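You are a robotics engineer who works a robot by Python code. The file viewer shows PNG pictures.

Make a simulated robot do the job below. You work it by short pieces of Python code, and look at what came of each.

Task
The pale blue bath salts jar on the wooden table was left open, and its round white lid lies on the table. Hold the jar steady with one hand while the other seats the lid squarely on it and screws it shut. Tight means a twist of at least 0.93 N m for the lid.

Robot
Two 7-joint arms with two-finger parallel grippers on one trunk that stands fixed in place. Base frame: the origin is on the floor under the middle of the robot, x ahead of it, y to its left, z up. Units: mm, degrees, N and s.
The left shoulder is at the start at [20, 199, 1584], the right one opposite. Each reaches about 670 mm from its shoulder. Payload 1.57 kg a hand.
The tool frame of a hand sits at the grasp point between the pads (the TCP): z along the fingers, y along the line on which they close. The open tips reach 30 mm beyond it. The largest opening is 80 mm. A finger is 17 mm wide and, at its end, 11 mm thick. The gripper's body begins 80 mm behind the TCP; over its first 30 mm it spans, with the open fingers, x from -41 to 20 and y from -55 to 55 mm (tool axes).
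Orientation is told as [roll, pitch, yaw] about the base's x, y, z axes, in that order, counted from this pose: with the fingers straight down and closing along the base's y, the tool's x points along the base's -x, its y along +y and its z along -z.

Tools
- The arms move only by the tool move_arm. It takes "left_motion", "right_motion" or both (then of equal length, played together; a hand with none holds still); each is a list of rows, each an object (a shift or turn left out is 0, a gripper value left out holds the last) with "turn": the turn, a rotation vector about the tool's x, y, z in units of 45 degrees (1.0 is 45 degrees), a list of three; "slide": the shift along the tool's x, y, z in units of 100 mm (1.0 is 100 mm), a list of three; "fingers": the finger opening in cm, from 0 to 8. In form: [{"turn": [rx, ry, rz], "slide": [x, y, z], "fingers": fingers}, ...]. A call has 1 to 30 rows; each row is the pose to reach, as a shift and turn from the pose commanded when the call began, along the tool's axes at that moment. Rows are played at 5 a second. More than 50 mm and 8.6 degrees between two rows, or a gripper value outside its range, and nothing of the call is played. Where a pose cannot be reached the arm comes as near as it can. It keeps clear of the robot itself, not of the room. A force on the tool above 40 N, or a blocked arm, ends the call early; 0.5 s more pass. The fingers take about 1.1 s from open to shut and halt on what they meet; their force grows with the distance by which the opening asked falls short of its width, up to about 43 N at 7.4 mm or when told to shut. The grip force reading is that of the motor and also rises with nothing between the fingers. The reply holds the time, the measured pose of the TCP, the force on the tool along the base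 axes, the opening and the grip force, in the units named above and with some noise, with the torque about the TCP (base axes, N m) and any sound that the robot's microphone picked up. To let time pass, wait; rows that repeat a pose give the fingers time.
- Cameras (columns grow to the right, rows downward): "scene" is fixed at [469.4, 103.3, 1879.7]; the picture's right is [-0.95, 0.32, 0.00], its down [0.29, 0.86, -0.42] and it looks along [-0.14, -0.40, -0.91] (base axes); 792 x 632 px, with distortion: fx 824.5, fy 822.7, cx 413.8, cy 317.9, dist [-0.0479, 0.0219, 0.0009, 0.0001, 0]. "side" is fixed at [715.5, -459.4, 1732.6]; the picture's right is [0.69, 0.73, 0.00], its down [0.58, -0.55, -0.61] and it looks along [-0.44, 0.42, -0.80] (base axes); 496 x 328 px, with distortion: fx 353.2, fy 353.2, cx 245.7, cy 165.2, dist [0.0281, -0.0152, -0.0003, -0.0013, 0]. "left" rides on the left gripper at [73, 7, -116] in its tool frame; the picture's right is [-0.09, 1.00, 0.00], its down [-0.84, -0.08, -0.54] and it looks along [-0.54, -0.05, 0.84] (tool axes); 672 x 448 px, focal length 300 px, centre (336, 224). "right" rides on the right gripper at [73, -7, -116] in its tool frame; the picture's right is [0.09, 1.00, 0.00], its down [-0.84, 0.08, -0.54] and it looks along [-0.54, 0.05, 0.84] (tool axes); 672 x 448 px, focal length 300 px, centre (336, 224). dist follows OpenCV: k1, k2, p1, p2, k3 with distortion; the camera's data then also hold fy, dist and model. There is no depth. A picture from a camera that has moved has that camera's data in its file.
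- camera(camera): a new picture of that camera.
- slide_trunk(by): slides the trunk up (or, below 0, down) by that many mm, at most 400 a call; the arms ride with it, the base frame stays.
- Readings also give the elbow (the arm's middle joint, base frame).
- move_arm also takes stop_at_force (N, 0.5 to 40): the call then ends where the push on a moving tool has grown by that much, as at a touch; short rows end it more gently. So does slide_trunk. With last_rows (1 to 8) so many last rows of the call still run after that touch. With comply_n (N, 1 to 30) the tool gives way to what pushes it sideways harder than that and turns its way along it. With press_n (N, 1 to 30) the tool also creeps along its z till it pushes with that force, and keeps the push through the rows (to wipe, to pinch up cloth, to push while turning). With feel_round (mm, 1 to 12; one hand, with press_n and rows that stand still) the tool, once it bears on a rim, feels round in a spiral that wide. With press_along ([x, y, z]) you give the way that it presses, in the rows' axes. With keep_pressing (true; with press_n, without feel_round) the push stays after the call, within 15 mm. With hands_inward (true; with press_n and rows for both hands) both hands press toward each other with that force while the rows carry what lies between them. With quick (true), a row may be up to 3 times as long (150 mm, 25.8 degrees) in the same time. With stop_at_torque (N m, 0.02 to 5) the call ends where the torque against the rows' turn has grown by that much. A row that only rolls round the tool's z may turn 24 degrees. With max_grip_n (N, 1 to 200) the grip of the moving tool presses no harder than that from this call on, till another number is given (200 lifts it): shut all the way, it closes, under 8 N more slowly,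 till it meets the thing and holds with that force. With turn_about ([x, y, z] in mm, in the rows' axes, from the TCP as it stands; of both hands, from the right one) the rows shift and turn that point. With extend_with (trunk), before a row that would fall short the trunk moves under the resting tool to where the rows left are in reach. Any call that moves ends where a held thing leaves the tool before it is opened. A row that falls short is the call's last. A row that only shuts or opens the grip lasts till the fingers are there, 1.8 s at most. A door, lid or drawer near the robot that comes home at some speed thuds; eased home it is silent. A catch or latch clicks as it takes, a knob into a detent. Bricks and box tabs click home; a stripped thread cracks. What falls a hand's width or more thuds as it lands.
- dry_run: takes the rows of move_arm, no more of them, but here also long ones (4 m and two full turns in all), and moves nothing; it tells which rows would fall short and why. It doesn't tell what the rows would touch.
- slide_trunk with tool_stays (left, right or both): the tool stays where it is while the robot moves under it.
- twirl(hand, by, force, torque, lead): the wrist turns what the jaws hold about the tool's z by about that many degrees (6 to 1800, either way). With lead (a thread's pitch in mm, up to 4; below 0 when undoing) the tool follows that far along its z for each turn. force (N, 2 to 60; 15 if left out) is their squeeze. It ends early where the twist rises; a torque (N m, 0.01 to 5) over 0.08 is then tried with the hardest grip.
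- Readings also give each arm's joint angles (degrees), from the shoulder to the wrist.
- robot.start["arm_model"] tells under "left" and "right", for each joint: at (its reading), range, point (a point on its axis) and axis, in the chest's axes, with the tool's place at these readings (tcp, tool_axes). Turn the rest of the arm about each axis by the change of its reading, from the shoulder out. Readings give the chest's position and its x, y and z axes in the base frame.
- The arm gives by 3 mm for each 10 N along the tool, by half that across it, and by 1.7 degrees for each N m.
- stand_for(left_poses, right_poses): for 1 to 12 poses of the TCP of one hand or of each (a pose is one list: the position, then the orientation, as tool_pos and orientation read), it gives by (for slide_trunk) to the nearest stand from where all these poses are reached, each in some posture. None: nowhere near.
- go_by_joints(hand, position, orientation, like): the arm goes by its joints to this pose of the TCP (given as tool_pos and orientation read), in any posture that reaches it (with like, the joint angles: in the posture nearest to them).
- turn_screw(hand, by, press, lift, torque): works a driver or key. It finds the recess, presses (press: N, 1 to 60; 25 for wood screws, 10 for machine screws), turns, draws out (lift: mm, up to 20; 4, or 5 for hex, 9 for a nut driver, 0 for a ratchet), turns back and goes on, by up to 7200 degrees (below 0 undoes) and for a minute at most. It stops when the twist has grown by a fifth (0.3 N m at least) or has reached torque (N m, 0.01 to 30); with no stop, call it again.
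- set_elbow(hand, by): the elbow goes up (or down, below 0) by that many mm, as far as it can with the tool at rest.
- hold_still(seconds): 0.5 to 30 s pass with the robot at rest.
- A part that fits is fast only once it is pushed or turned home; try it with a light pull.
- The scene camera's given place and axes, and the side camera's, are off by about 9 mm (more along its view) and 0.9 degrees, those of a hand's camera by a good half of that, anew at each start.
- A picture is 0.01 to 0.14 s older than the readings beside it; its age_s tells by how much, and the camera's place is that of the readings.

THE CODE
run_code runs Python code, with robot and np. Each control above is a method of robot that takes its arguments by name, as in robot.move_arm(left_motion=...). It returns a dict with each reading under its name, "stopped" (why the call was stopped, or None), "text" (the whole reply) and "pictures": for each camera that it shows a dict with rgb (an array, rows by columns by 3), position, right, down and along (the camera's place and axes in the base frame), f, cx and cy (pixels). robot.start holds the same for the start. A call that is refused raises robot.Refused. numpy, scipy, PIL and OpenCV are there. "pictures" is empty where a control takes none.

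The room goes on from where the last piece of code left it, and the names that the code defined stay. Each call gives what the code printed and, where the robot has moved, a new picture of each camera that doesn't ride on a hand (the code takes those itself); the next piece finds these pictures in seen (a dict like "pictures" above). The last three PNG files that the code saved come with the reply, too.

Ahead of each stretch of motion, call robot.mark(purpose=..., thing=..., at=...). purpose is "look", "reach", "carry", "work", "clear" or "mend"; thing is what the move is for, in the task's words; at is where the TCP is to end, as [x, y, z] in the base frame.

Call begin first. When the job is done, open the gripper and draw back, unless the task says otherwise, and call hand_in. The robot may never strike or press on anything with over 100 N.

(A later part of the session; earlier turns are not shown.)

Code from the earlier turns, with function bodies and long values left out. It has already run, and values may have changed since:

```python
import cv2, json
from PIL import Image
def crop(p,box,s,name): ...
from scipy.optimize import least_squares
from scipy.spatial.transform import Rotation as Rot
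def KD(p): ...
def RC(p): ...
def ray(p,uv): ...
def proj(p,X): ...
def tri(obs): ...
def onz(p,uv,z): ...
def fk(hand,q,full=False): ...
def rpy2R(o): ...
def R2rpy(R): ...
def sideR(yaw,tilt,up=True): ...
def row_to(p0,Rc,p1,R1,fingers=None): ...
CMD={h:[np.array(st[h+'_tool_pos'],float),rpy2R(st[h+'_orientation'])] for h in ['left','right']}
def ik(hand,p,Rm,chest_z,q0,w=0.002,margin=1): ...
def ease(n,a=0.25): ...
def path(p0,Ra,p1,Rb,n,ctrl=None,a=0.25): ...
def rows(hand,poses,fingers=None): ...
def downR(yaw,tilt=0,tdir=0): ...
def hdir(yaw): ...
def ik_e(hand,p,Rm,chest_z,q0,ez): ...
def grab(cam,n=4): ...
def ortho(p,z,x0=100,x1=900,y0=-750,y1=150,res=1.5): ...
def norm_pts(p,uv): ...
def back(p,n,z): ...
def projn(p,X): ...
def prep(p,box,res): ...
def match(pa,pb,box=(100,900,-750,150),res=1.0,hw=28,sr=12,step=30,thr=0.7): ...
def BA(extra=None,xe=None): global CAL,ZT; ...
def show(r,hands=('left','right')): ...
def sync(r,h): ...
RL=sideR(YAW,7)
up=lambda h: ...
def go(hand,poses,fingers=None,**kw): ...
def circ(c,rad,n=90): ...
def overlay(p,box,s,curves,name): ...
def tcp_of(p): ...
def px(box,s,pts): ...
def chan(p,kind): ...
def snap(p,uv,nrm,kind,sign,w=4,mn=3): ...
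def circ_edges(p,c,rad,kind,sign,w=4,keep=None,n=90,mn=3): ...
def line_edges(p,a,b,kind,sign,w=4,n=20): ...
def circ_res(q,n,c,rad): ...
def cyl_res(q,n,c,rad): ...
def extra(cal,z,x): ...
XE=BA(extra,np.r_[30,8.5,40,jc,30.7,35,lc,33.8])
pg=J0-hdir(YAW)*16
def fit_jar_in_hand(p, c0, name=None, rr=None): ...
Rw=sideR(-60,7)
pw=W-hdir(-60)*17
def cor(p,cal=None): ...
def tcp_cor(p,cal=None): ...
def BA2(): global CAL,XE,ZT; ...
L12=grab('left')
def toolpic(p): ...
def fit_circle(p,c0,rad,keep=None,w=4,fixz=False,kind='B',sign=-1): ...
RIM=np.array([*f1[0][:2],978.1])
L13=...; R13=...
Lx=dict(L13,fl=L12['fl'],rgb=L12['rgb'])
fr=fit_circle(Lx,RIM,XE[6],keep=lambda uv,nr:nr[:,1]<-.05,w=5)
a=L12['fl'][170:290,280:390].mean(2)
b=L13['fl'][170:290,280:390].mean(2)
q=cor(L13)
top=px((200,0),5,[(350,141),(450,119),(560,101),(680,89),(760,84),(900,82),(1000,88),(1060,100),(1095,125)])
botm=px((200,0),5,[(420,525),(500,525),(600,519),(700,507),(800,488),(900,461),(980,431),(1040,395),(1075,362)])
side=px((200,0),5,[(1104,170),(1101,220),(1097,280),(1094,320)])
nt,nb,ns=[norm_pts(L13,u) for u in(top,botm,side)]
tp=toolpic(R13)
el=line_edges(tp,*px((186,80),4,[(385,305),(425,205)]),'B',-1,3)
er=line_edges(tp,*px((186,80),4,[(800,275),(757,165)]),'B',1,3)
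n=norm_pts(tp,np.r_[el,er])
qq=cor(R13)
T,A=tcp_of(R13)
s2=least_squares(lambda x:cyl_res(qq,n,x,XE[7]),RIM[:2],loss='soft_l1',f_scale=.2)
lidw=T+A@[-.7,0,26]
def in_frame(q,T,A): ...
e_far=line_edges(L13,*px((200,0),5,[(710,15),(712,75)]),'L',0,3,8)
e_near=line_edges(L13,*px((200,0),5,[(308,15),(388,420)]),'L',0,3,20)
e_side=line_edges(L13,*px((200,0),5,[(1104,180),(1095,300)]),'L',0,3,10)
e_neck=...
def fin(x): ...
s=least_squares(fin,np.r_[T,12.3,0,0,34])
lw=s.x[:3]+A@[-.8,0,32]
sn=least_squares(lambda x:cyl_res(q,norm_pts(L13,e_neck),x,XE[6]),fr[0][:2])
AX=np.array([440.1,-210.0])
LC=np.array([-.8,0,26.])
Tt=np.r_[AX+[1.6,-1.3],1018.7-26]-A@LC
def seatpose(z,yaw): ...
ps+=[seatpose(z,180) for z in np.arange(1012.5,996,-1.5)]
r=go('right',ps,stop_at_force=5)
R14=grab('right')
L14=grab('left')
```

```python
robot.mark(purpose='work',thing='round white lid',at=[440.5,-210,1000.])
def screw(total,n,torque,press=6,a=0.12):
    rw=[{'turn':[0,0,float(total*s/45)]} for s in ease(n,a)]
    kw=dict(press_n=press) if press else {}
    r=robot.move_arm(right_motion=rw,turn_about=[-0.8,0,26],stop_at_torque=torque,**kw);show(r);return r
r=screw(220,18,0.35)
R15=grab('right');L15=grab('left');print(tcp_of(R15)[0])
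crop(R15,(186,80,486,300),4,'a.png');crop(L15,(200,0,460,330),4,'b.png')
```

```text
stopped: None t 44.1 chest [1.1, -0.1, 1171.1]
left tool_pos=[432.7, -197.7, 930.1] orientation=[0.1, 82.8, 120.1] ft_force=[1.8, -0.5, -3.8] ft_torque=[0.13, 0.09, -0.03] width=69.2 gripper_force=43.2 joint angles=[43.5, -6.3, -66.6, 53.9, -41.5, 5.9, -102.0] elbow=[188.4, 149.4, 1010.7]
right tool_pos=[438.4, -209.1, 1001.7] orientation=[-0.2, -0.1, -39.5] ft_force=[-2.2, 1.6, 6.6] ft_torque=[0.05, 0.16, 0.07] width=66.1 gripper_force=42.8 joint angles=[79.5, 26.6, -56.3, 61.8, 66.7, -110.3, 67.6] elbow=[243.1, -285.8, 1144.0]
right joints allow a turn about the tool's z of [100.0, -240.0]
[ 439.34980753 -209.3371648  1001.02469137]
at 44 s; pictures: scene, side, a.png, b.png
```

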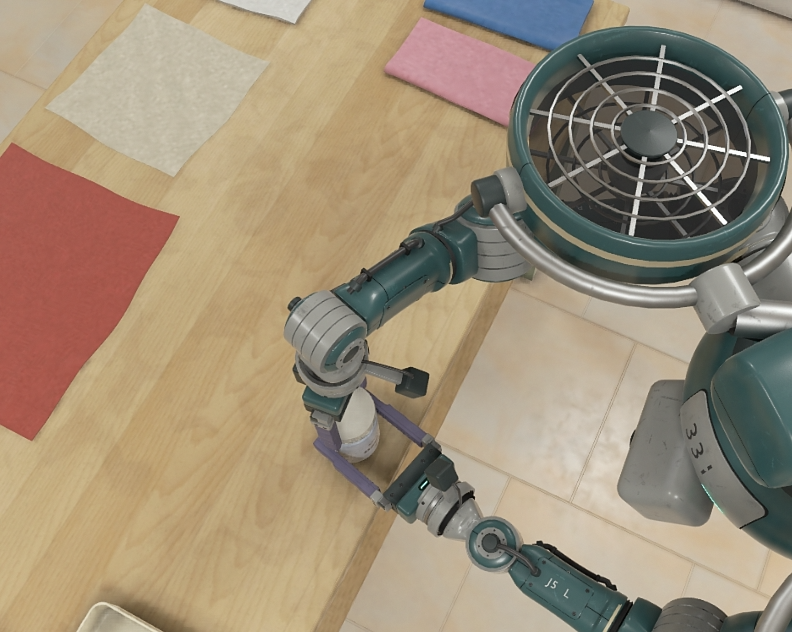

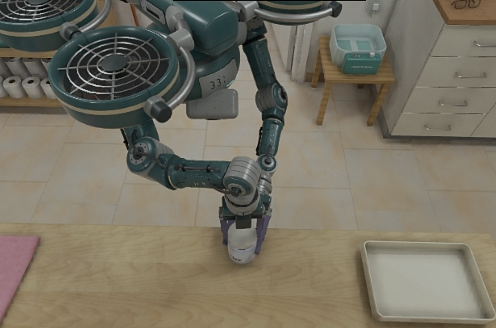

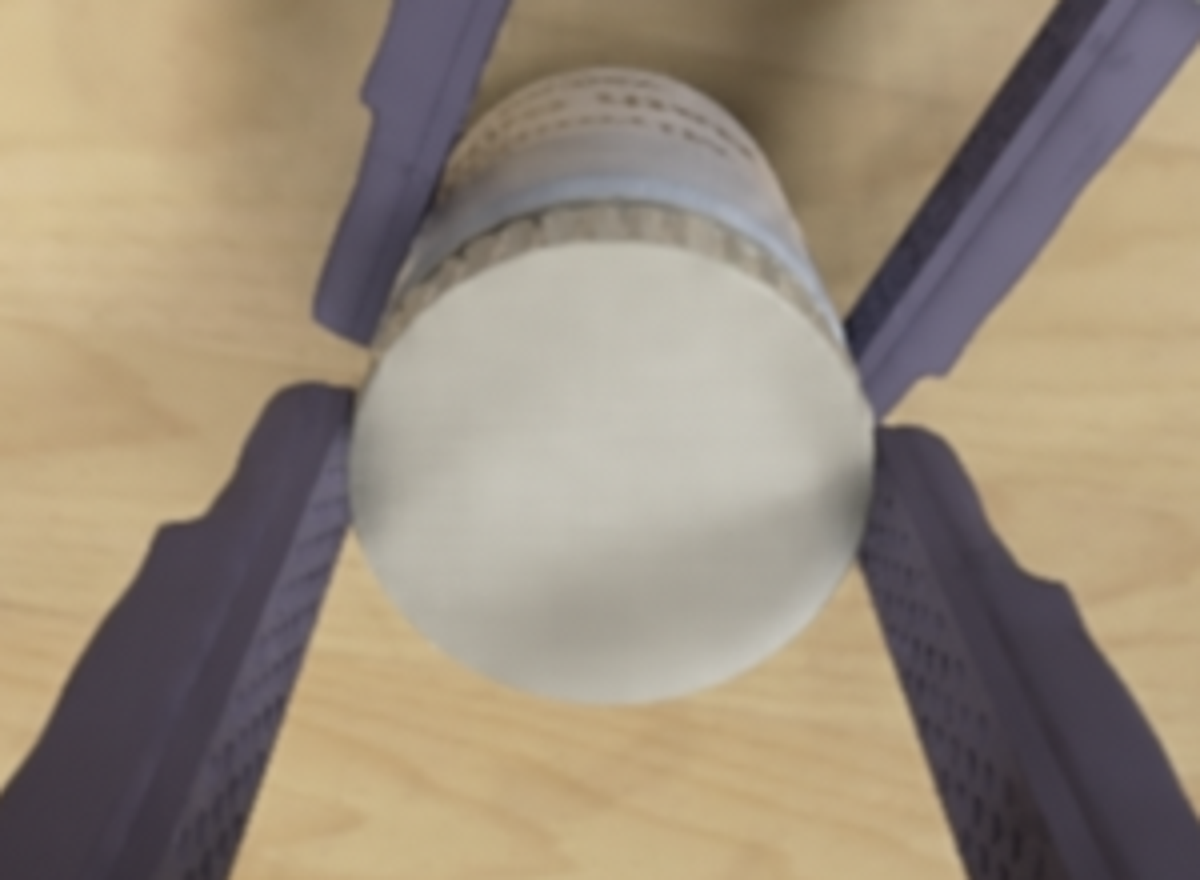

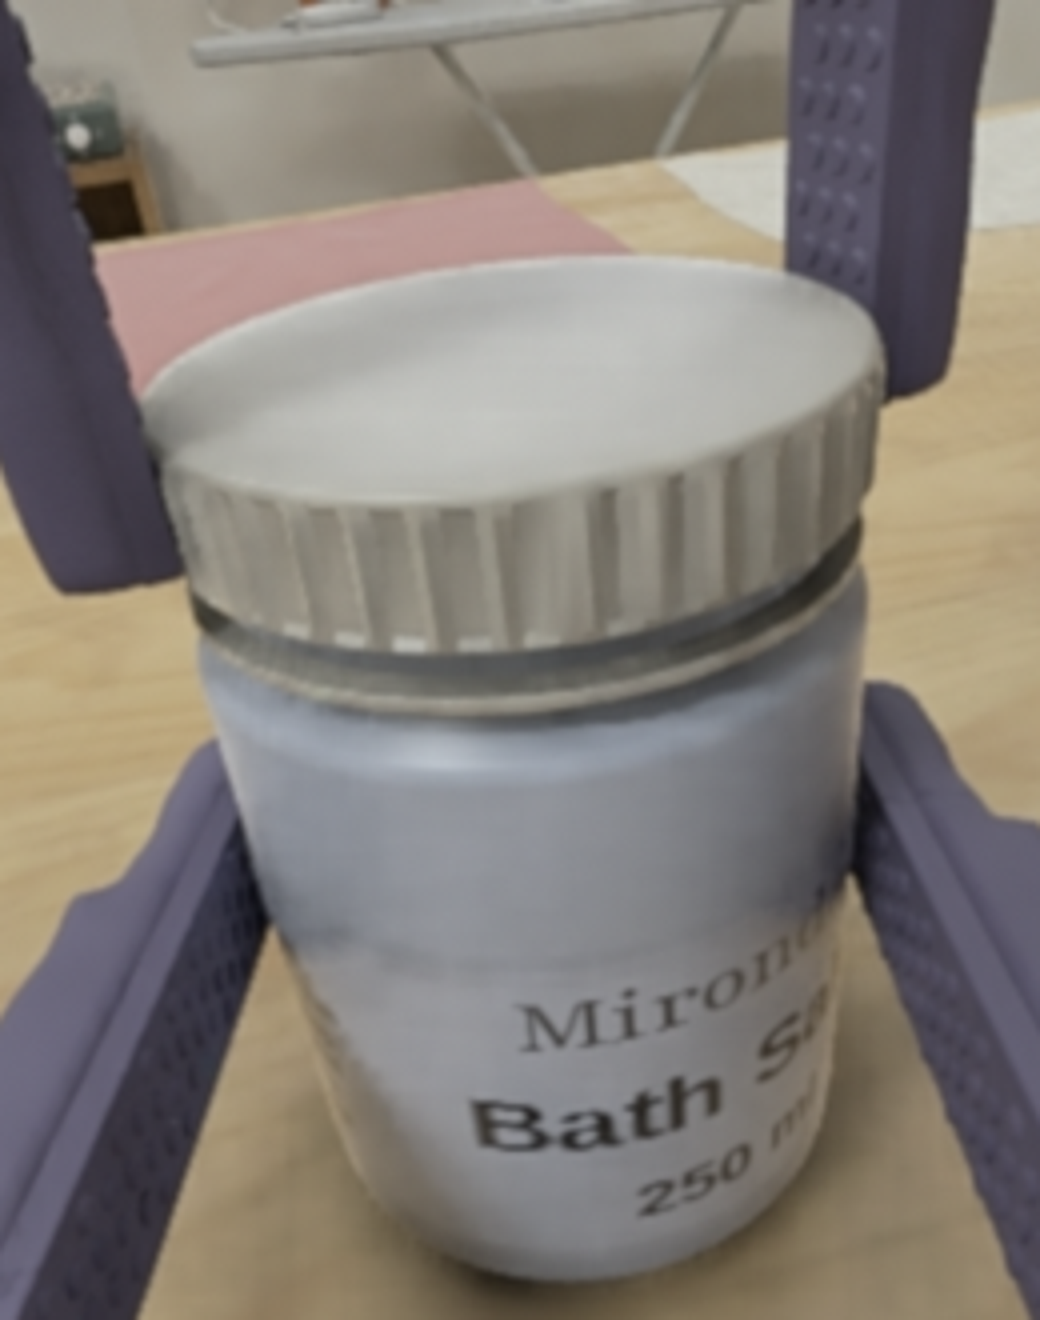

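```python
r=screw(98,20,0.5)
R16=grab('right');L16=grab('left');print(tcp_of(R16)[0])
crop(R16,(186,80,486,300),4,'a.png');crop(L16,(200,0,460,330),4,'b.png')
```

```text
stopped: stopped in row 9 (right hand): the torque grew by the amount asked; the commanded pose is now the measured one t 46.3 chest [0.9, -0.0, 1171.1]
left tool_pos=[432.5, -198.1, 930.1] orientation=[-1.1, 82.9, 119.5] ft_force=[-0.6, 0.3, 0.4] ft_torque=[0.03, -0.06, 0.87] width=69.2 gripper_force=43.0 joint angles=[42.9, -6.5, -66.1, 54.2, -41.8, 5.3, -102.6] elbow=[188.7, 148.4, 1008.8]
right tool_pos=[438.4, -209.0, 1001.4] orientation=[-0.1, -0.2, -72.8] ft_force=[2.3, 1.2, 0.0] ft_torque=[0.01, 0.04, -0.9] width=66.1 gripper_force=42.7 joint angles=[77.5, 25.4, -51.7, 61.8, 62.6, -112.3, 99.9] elbow=[245.2, -284.8, 1137.5]
right joints allow a turn about the tool's z of [70.0, -270.0]
stopped in row 9 (right hand) the torque grew by the amount asked; the commanded pose is now the measured one
[ 441.46631065 -209.61173635 1000.80055758]
at 46 s; pictures: scene, side, a.png, b.png
```

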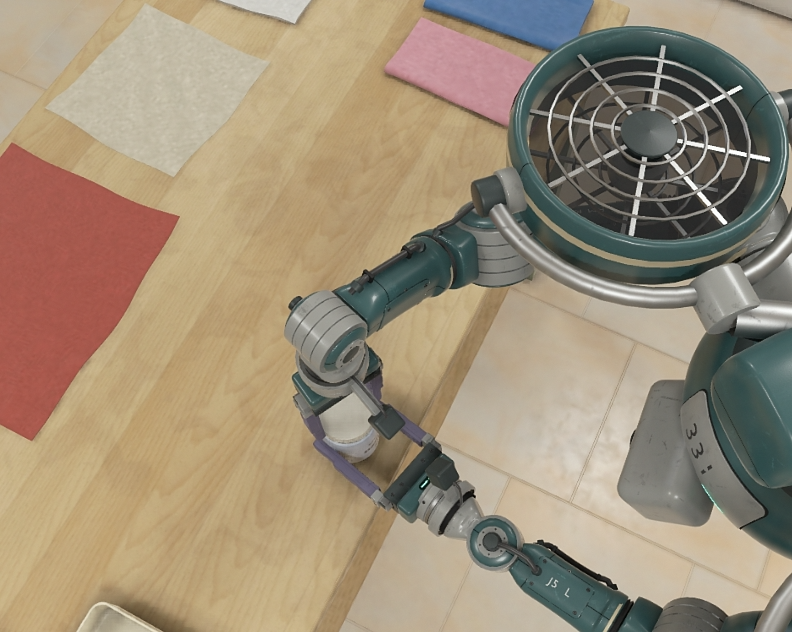

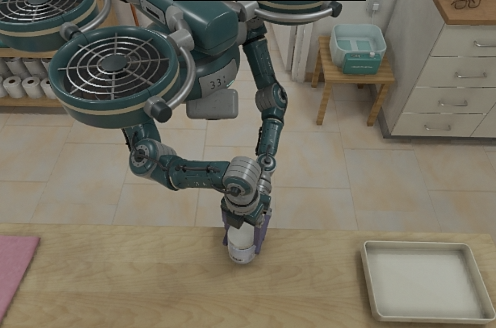

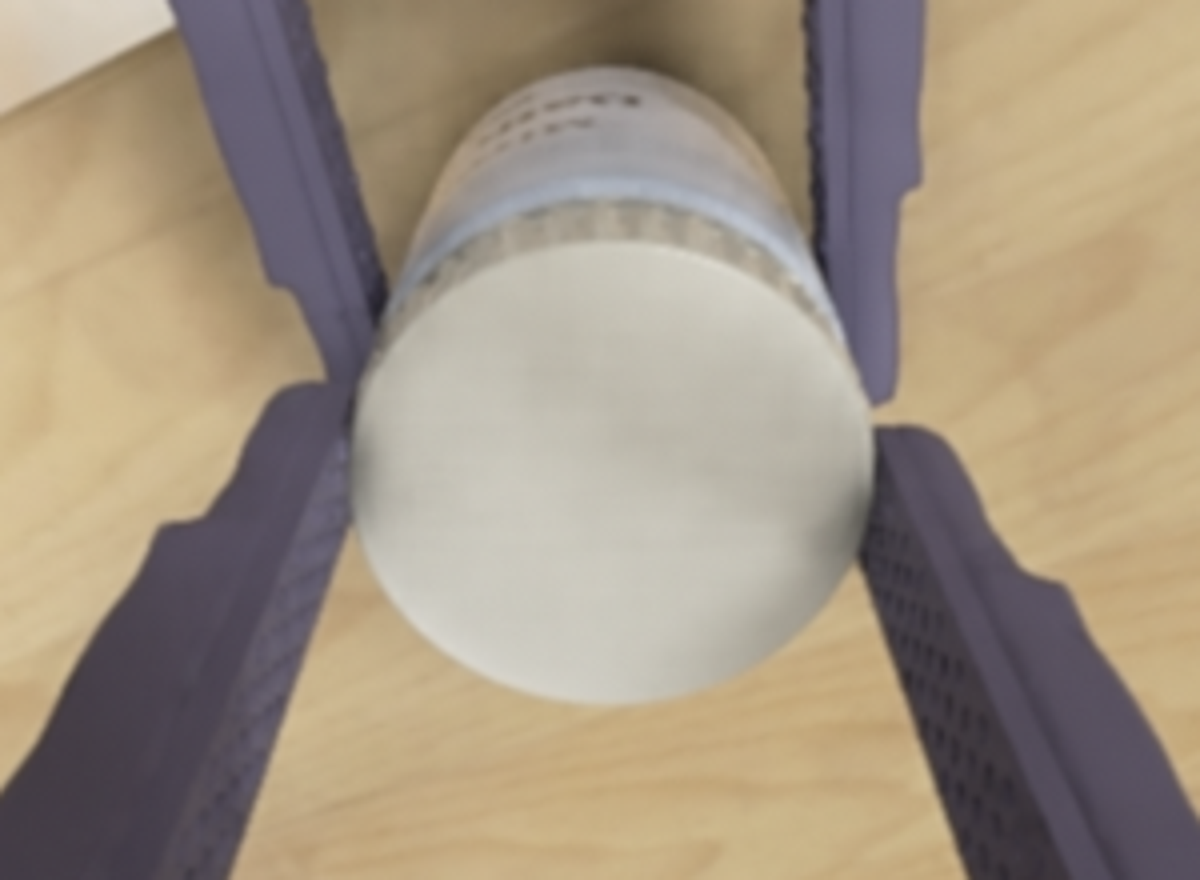

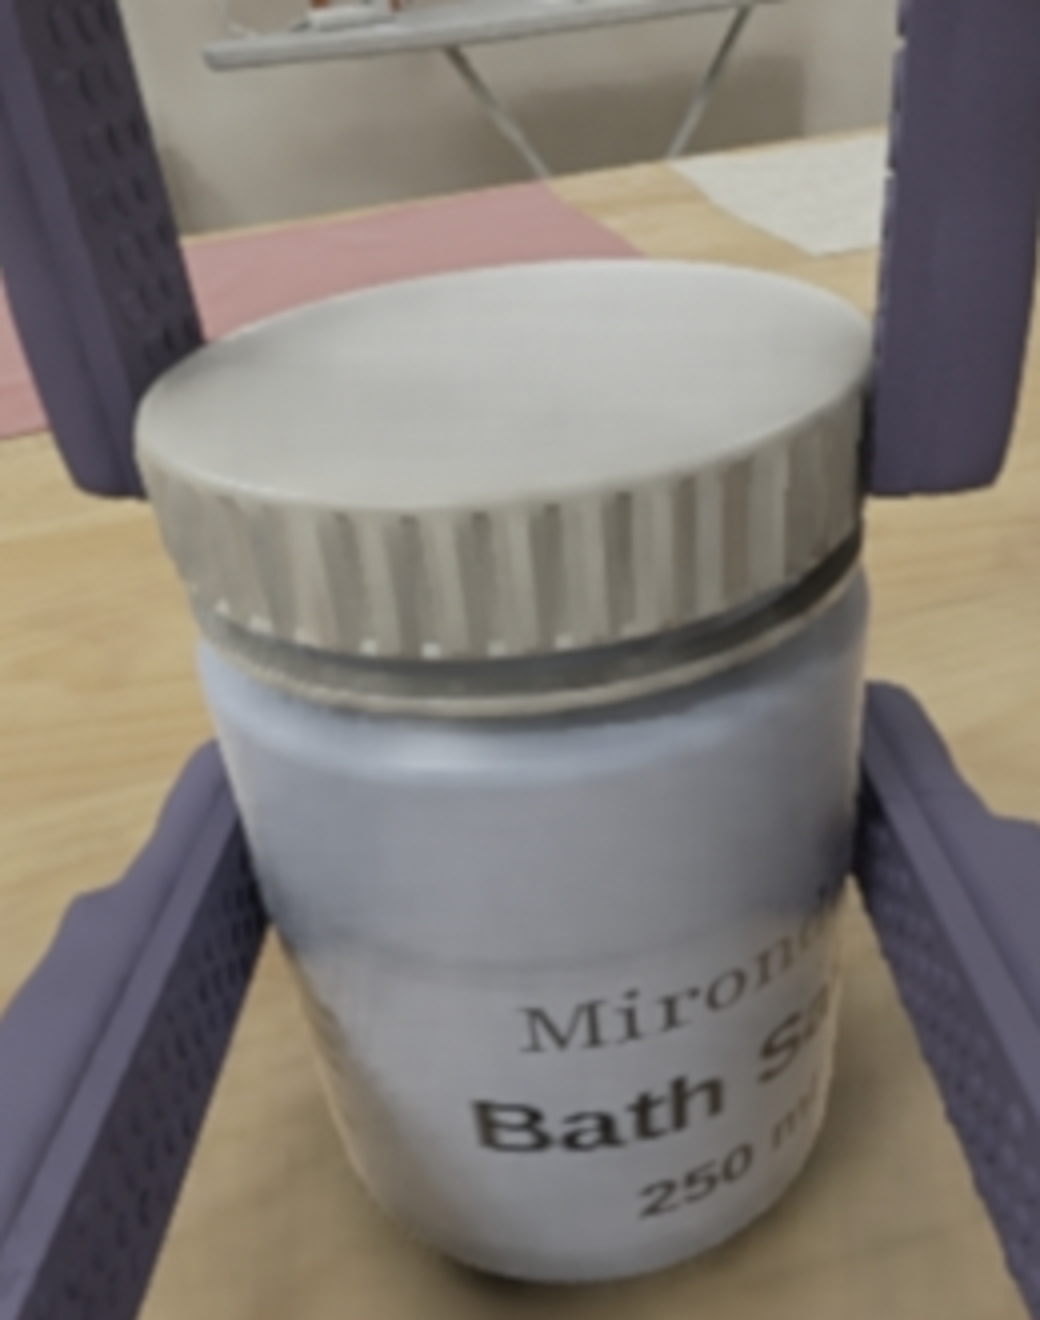

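```python
def nudge(total,n,torque):
    rw=[{'turn':[0,0,float(total*(i+1)/n/45)]} for i in range(n)];rw+=[rw[-1]]*2
    r=robot.move_arm(right_motion=rw,turn_about=[-0.8,0,26],stop_at_torque=torque);show(r);return r
r=nudge(4.0,6,2.2)
R17=grab('right');L17=grab('left');print(R2rpy(tcp_of(R16)[1]),R2rpy(tcp_of(R17)[1]))
def strip(ps,name):
    Image.fromarray(np.vstack([np.array(Image.fromarray(p['rgb']).crop((225,110,435,190)).resize((1260,480),Image.BICUBIC)) for p in ps])).save(name)
strip([L16,L17],'a.png')
```

```text
stopped: None t 48.2 chest [1.1, -0.0, 1171.0]
left tool_pos=[432.3, -197.7, 930.1] orientation=[0.1, 83.0, 119.1] ft_force=[0.4, -1.0, 0.2] ft_torque=[0.02, 0.0, -0.11] width=69.1 gripper_force=42.8 joint angles=[43.8, -6.4, -66.1, 52.9, -41.5, 7.9, -102.2] elbow=[188.9, 144.5, 1005.3]
right tool_pos=[438.1, -208.8, 1001.4] orientation=[-0.2, -0.1, -74.8] ft_force=[-0.2, -0.1, -2.2] ft_torque=[-0.01, 0.0, 0.05] width=66.1 gripper_force=42.8 joint angles=[82.5, 28.1, -63.2, 61.7, 72.5, -107.2, 104.1] elbow=[242.5, -290.2, 1153.2]
right joints allow a turn about the tool's z of [70.0, -270.0]
[ -0.09357186  -0.08769338 -72.8453481 ] [ -0.25589283  -0.08302931 -74.72673219]
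at 48 s; pictures: scene, side, a.png
```

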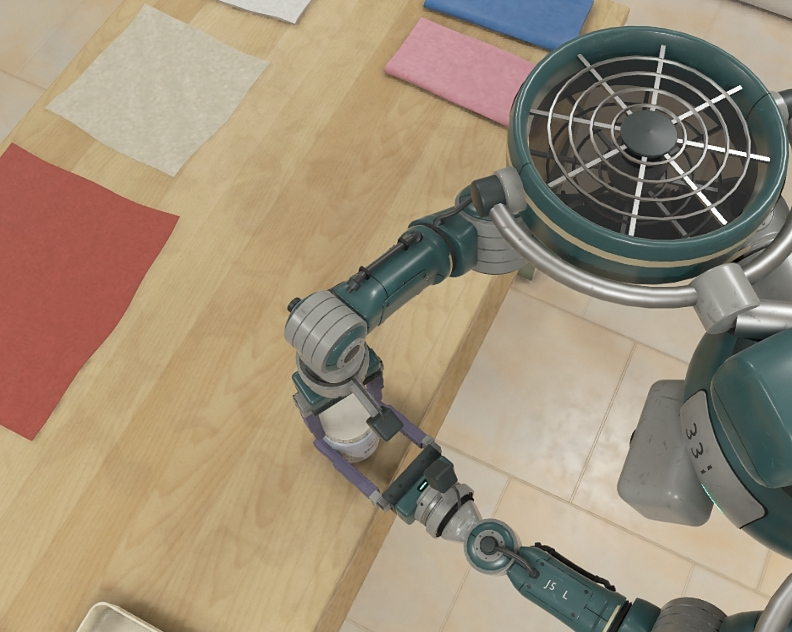

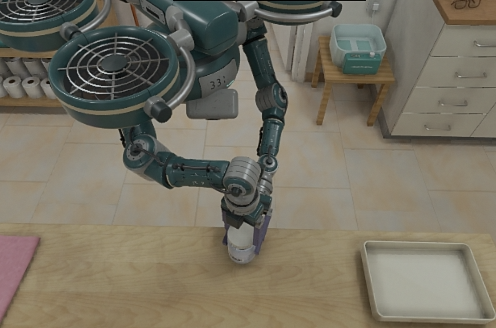

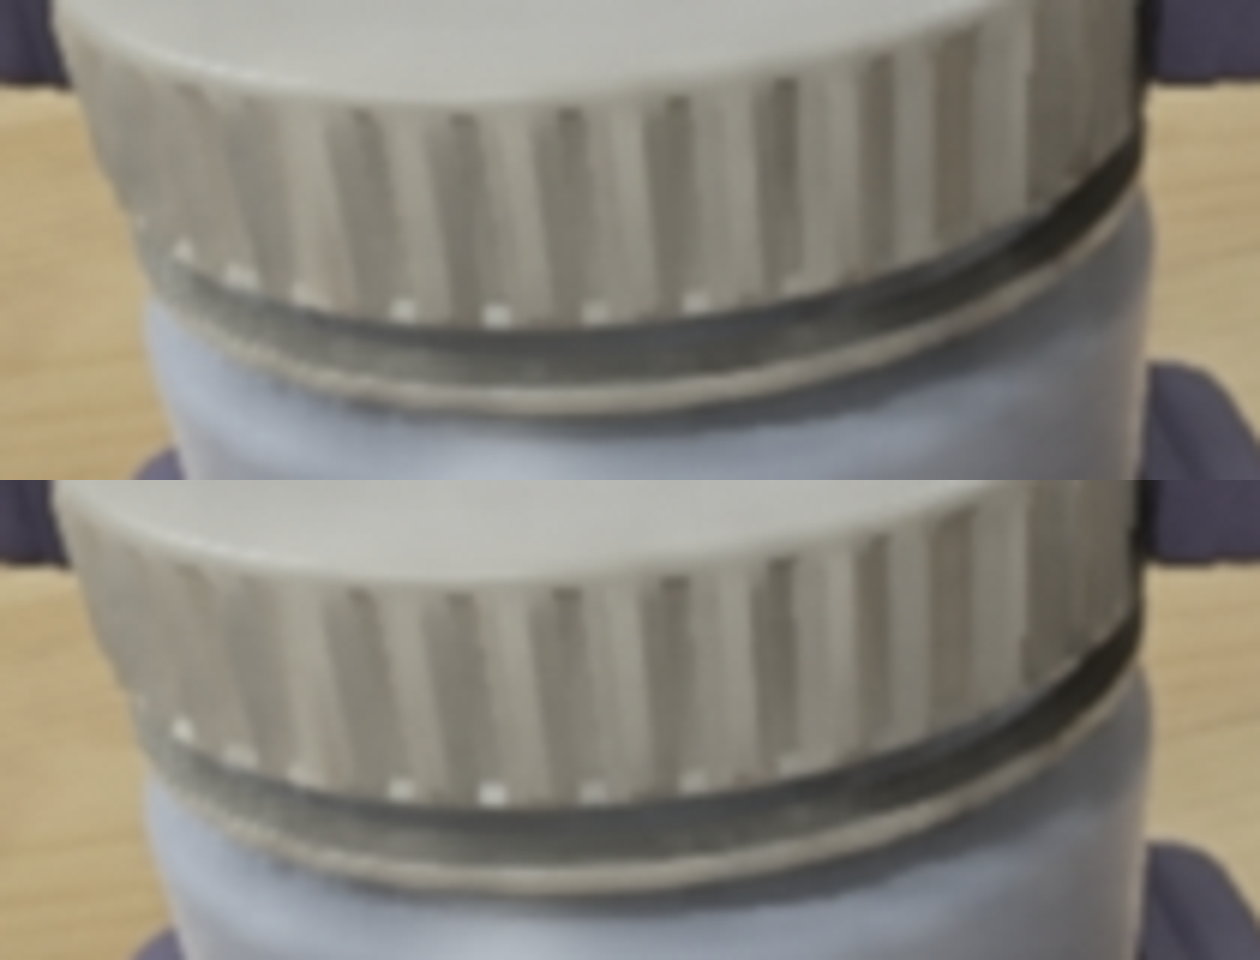

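```python
r=nudge(5.5,8,1.5)
R18=grab('right');L18=grab('left');print(R2rpy(tcp_of(R18)[1]))
strip([L17,L18],'a.png')
```

```text
stopped: None t 51.0 chest [0.9, 0.1, 1171.1]
left tool_pos=[432.3, -197.4, 929.6] orientation=[1.9, 82.9, 119.0] ft_force=[1.9, 0.6, -1.9] ft_torque=[0.06, 0.18, -1.12] width=69.1 gripper_force=42.7 joint angles=[44.7, -6.2, -66.3, 51.7, -41.1, 10.5, -101.8] elbow=[191.9, 149.6, 1009.5]
right tool_pos=[437.8, -208.7, 1001.4] orientation=[-0.5, 0.0, -78.6] ft_force=[-2.2, -0.7, 0.3] ft_torque=[-0.02, 0.0, 1.13] width=66.1 gripper_force=42.7 joint angles=[82.4, 27.9, -62.7, 61.4, 72.2, -107.6, 107.9] elbow=[240.4, -290.0, 1152.7]
right joints allow a turn about the tool's z of [60.0, -280.0]
[ -0.49226757  -0.03612445 -78.63236874]
at 51 s; pictures: scene, side, a.png
```

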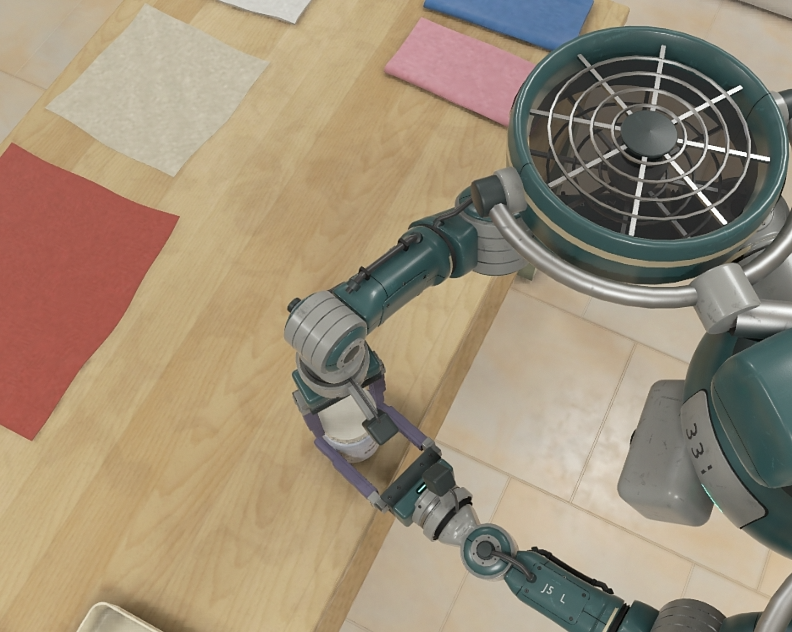

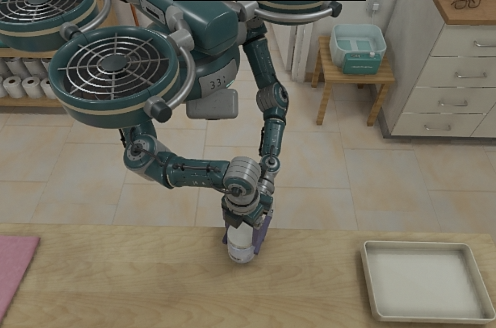

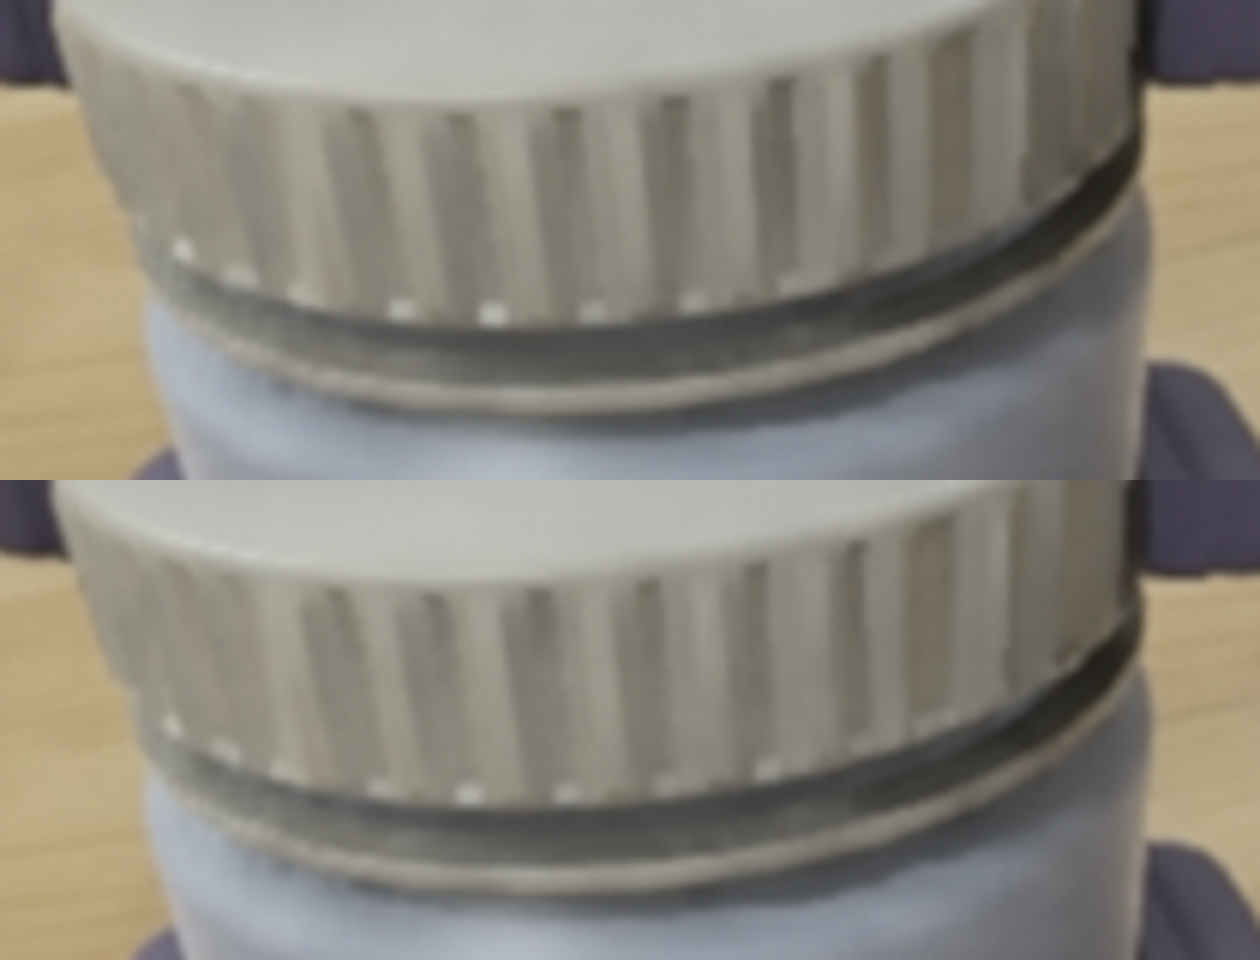

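```python
print(r['text'][-400:])
prk=np.array([365,-375,1022.])
robot.mark(purpose='clear',thing='round white lid',at=prk.tolist())
r=robot.move_arm(right_motion=[{'fingers':8}]);show(r);sync(r,'right');sync(r,'left')
L19=grab('left')
p0=CMD['right'][0]
ps=path(*CMD['right'],prk,downR(-95),12,ctrl=[p0+[0,0,38],p0+[-3,-8,34],p0*.5+prk*.5+[0,0,18]])
print([(round(np.linalg.norm(p[:2]-p0[:2])),round(p[2]-p0[2])) for p,_ in ps])
d=robot.dry_run(right_motion=rows('right',ps))['text'];print(d)
if d.startswith('every'):
    r=go('right',ps);show(r)
L20=grab('left');strip([L18,L20],'a.png');crop(L20,(200,0,460,330),4,'b.png')
```

```text
ft_torque: [-0.02, 0.0, 1.13]
right_width: 66.1
right_gripper_force: 42.7
right_joint angles: [82.4, 27.9, -62.7, 61.4, 72.2, -107.6, 107.9]
right_elbow: [240.4, -290.0, 1152.7]
right joints allow a turn about the tool's z of: [60.0, -280.0]
trunk travel left (down, up): [-546.0, 694.0]
chest position: [0.9, 0.1, 1171.1]
chest axes: [[1.0, 0.0, -0.0002], [0.0, 1.0, 0.0001], [0.0002, -0.0001, 1.0]]
stopped: None t 51.8 chest [1.2, 0.1, 1171.1]
left tool_pos=[432.5, -196.0, 930.1] orientation=[-0.3, 82.9, 118.9] ft_force=[0.4, 1.0, -0.9] ft_torque=[0.02, 0.04, 0.04] width=69.1 gripper_force=42.3 joint angles=[43.7, -6.3, -66.3, 53.2, -41.5, 7.4, -102.1] elbow=[189.7, 145.5, 1009.7]
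right tool_pos=[439.1, -209.2, 1001.2] orientation=[-0.4, 0.0, -80.4] ft_force=[0.7, -0.3, -0.1] ft_torque=[-0.01, -0.03, -0.01] width=80.1 gripper_force=0.1 joint angles=[82.3, 27.8, -62.6, 61.1, 72.1, -107.5, 109.4] elbow=[240.4, -290.0, 1152.7]
right joints allow a turn about the tool's z of [60.0, -280.0]
[(0, 3), (0, 10), (3, 19), (9, 26), (20, 30), (37, 31), (60, 30), (89, 28), (124, 26), (155, 23), (175, 21), (182, 21)]
every row is in reach
stopped: None t 54.6 chest [1.2, 0.1, 1171.2]
left tool_pos=[432.1, -196.1, 930.1] orientation=[-0.3, 82.9, 118.8] ft_force=[-0.3, 0.0, 1.9] ft_torque=[0.05, 0.06, -0.04] width=69.1 gripper_force=43.1 joint angles=[43.7, -6.3, -66.3, 53.1, -41.5, 7.6, -102.1] elbow=[189.7, 145.5, 1009.7]
right tool_pos=[364.4, -373.5, 1021.0] orientation=[0.3, -0.1, -94.9] ft_force=[0.9, 0.1, -0.5] ft_torque=[0.03, 0.0, 0.03] width=80.1 gripper_force=0.1 joint angles=[86.0, 62.8, -69.5, 78.1, 84.3, -106.0, 109.0] elbow=[150.4, -403.5, 1173.4]
right joints allow a turn about the tool's z of [60.0, -280.0]
at 55 s; pictures: scene, side, a.png, b.png
```

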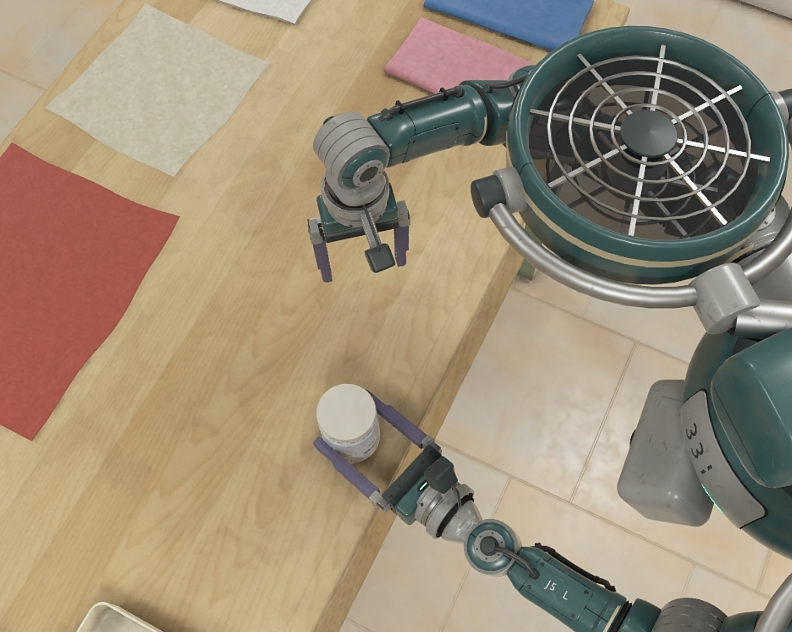

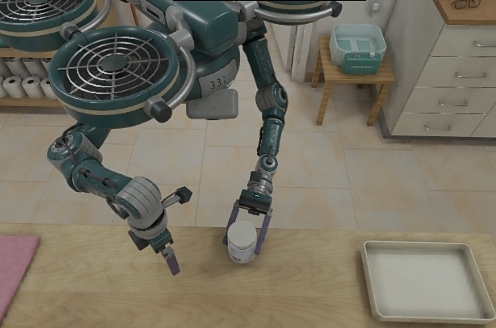

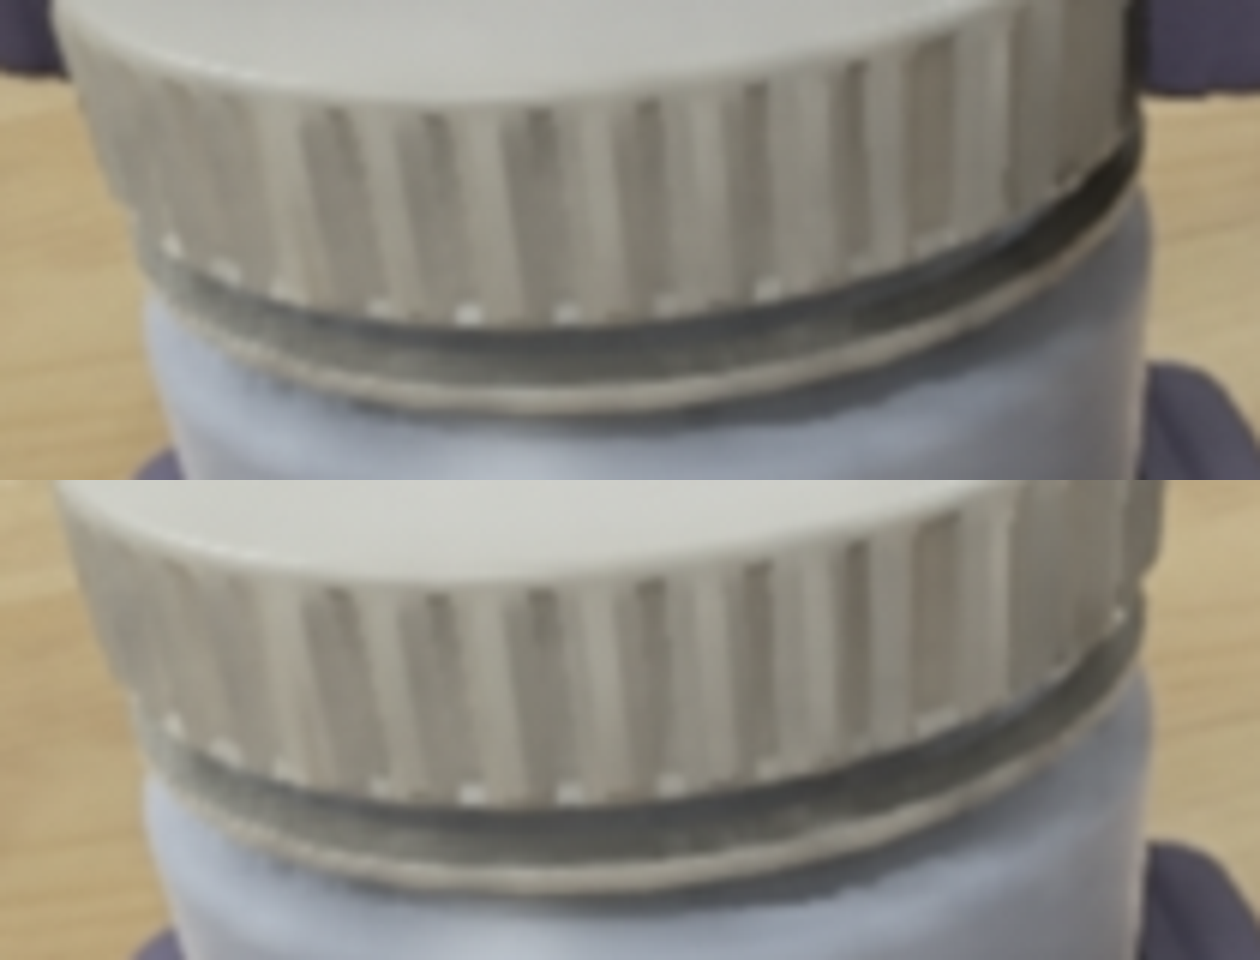

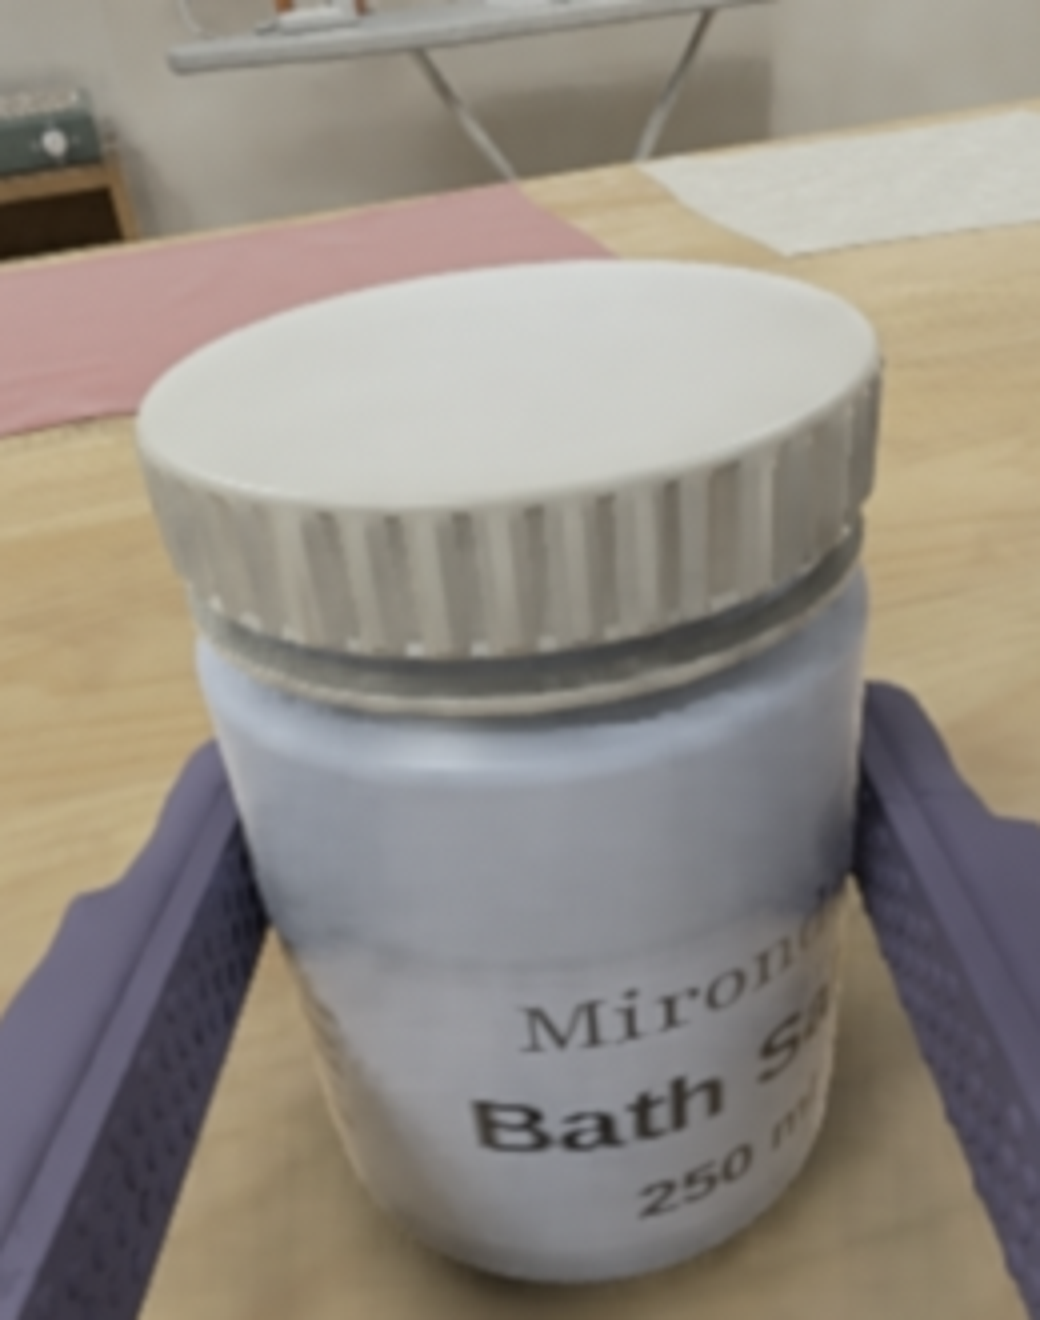

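```python
CMD['left']=[pw-[0,0,1.3],Rw]
pb=pg+27*np.array([-.748,.664,0]);dH=np.array([0,0,78.])
pm=pw*.6+pb*.4+[0,0,20];Rm_=sideR(-56,7)
p0=CMD['left'][0]
ps=path(*CMD['left'],pm,Rm_,6,ctrl=[p0+[0,0,20]],a=.45)
d=robot.dry_run(left_motion=rows('left',ps+[(pm+dH,Rm_),(pb+dH+[0,0,10],RL),(pb+dH-[0,0,4],RL),(pb+dH-[0,0,4]+4*hdir(-45),RL)]))['text'];print(d)
if d.startswith('every'):
    robot.mark(purpose='carry',thing='pale blue bath salts jar',at=pb.round(1).tolist())
    r=go('left',ps);show(r,['left'])
    if not r['stopped']:
        r=robot.slide_trunk(by=-78,tool_stays='left');show(r)
        L21=grab('left');T,A=tcp_of(L21);print(T,pm,np.degrees(Rot.from_matrix(Rm_.T@A).as_rotvec()))
```

```text
every row is in reach
stopped: None t 56.1 chest [0.9, 0.1, 1171.2]
left tool_pos=[458.1, -206.4, 951.0] orientation=[0.5, 82.9, 123.5] ft_force=[-0.3, -0.6, -3.9] ft_torque=[0.05, 0.01, -0.03] width=69.1 gripper_force=43.3 joint angles=[48.4, -11.2, -65.7, 46.6, -41.4, 4.7, -99.7] elbow=[197.8, 131.0, 1028.3]
left joints allow a turn about the tool's z of [100.0, -360.0]
stopped: None t 57.9 chest [0.5, 0.5, 1093.7]
left tool_pos=[457.3, -206.1, 950.4] orientation=[0.5, 82.9, 123.6] ft_force=[-0.9, 0.4, -2.9] ft_torque=[0.02, 0.07, 0.01] width=69.1 gripper_force=42.7 joint angles=[70.8, -2.2, -90.8, 65.8, -19.3, -12.4, -86.6] elbow=[246.6, 163.9, 1015.8]
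right tool_pos=[365.5, -373.6, 943.6] orientation=[0.2, -0.2, -94.9] ft_force=[-0.1, 0.1, 0.1] ft_torque=[0.01, 0.0, -0.01] width=80.1 gripper_force=0.1 joint angles=[87.3, 62.8, -71.2, 77.9, 85.0, -105.6, 109.1] elbow=[152.4, -399.2, 1094.1]
[ 459.75889302 -205.86865715  950.56716513] [ 457.9077593  -206.41265645  949.        ] [-0.84109183 -0.17158204  0.10691662]
at 58 s; pictures: scene, side
```

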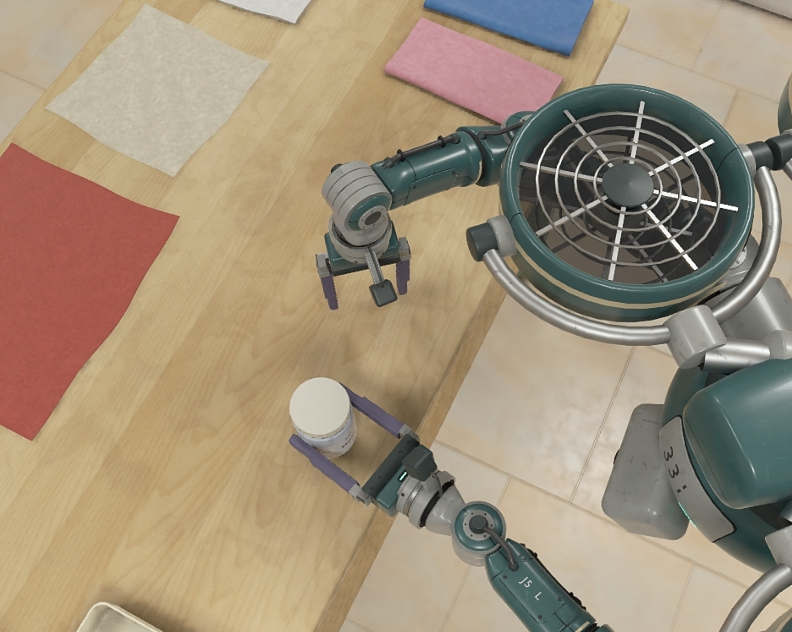

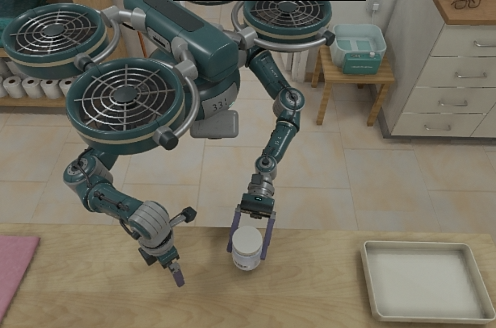

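```python
CMD['left']=[np.array([458.,-206.2,950.5]),A.copy()]
ps=path(*CMD['left'],pb+[0,0,3],RL,11,ctrl=[pb+[0,0,20]],a=.3)
ps+=[(pb+[0,0,z],RL) for z in np.arange(2,-4.1,-1)]
d=robot.dry_run(left_motion=rows('left',ps))['text'];print(d)
if d.startswith('every'):
    r=go('left',ps,stop_at_force=4);show(r,['left'])
    L22=grab('left');crop(L22,(136,0,536,400),2,'a.png')
```

```text
every row is in reach
stopped: stopped in row 16 (left hand): the force on the tool changed by as much as was asked; the commanded pose now lies on the row's line, as far along as the tool got t 62.0 chest [0.6, 0.5, 1093.8]
left tool_pos=[497.0, -220.5, 928.7] orientation=[-0.2, 82.7, 129.8] ft_force=[0.4, -0.2, -3.2] ft_torque=[0.02, 0.02, 0.01] width=69.1 gripper_force=42.9 joint angles=[62.8, -17.4, -75.5, 37.9, -32.9, -3.9, -90.2] elbow=[217.2, 102.5, 997.8]
left joints allow a turn about the tool's z of [160.0, -170.0]
stopped in row 16 (left hand) the force on the tool changed by as much as was asked; the commanded pose now lies on the row's line, as far along as the tool got
at 62 s; pictures: scene, side, a.png
```

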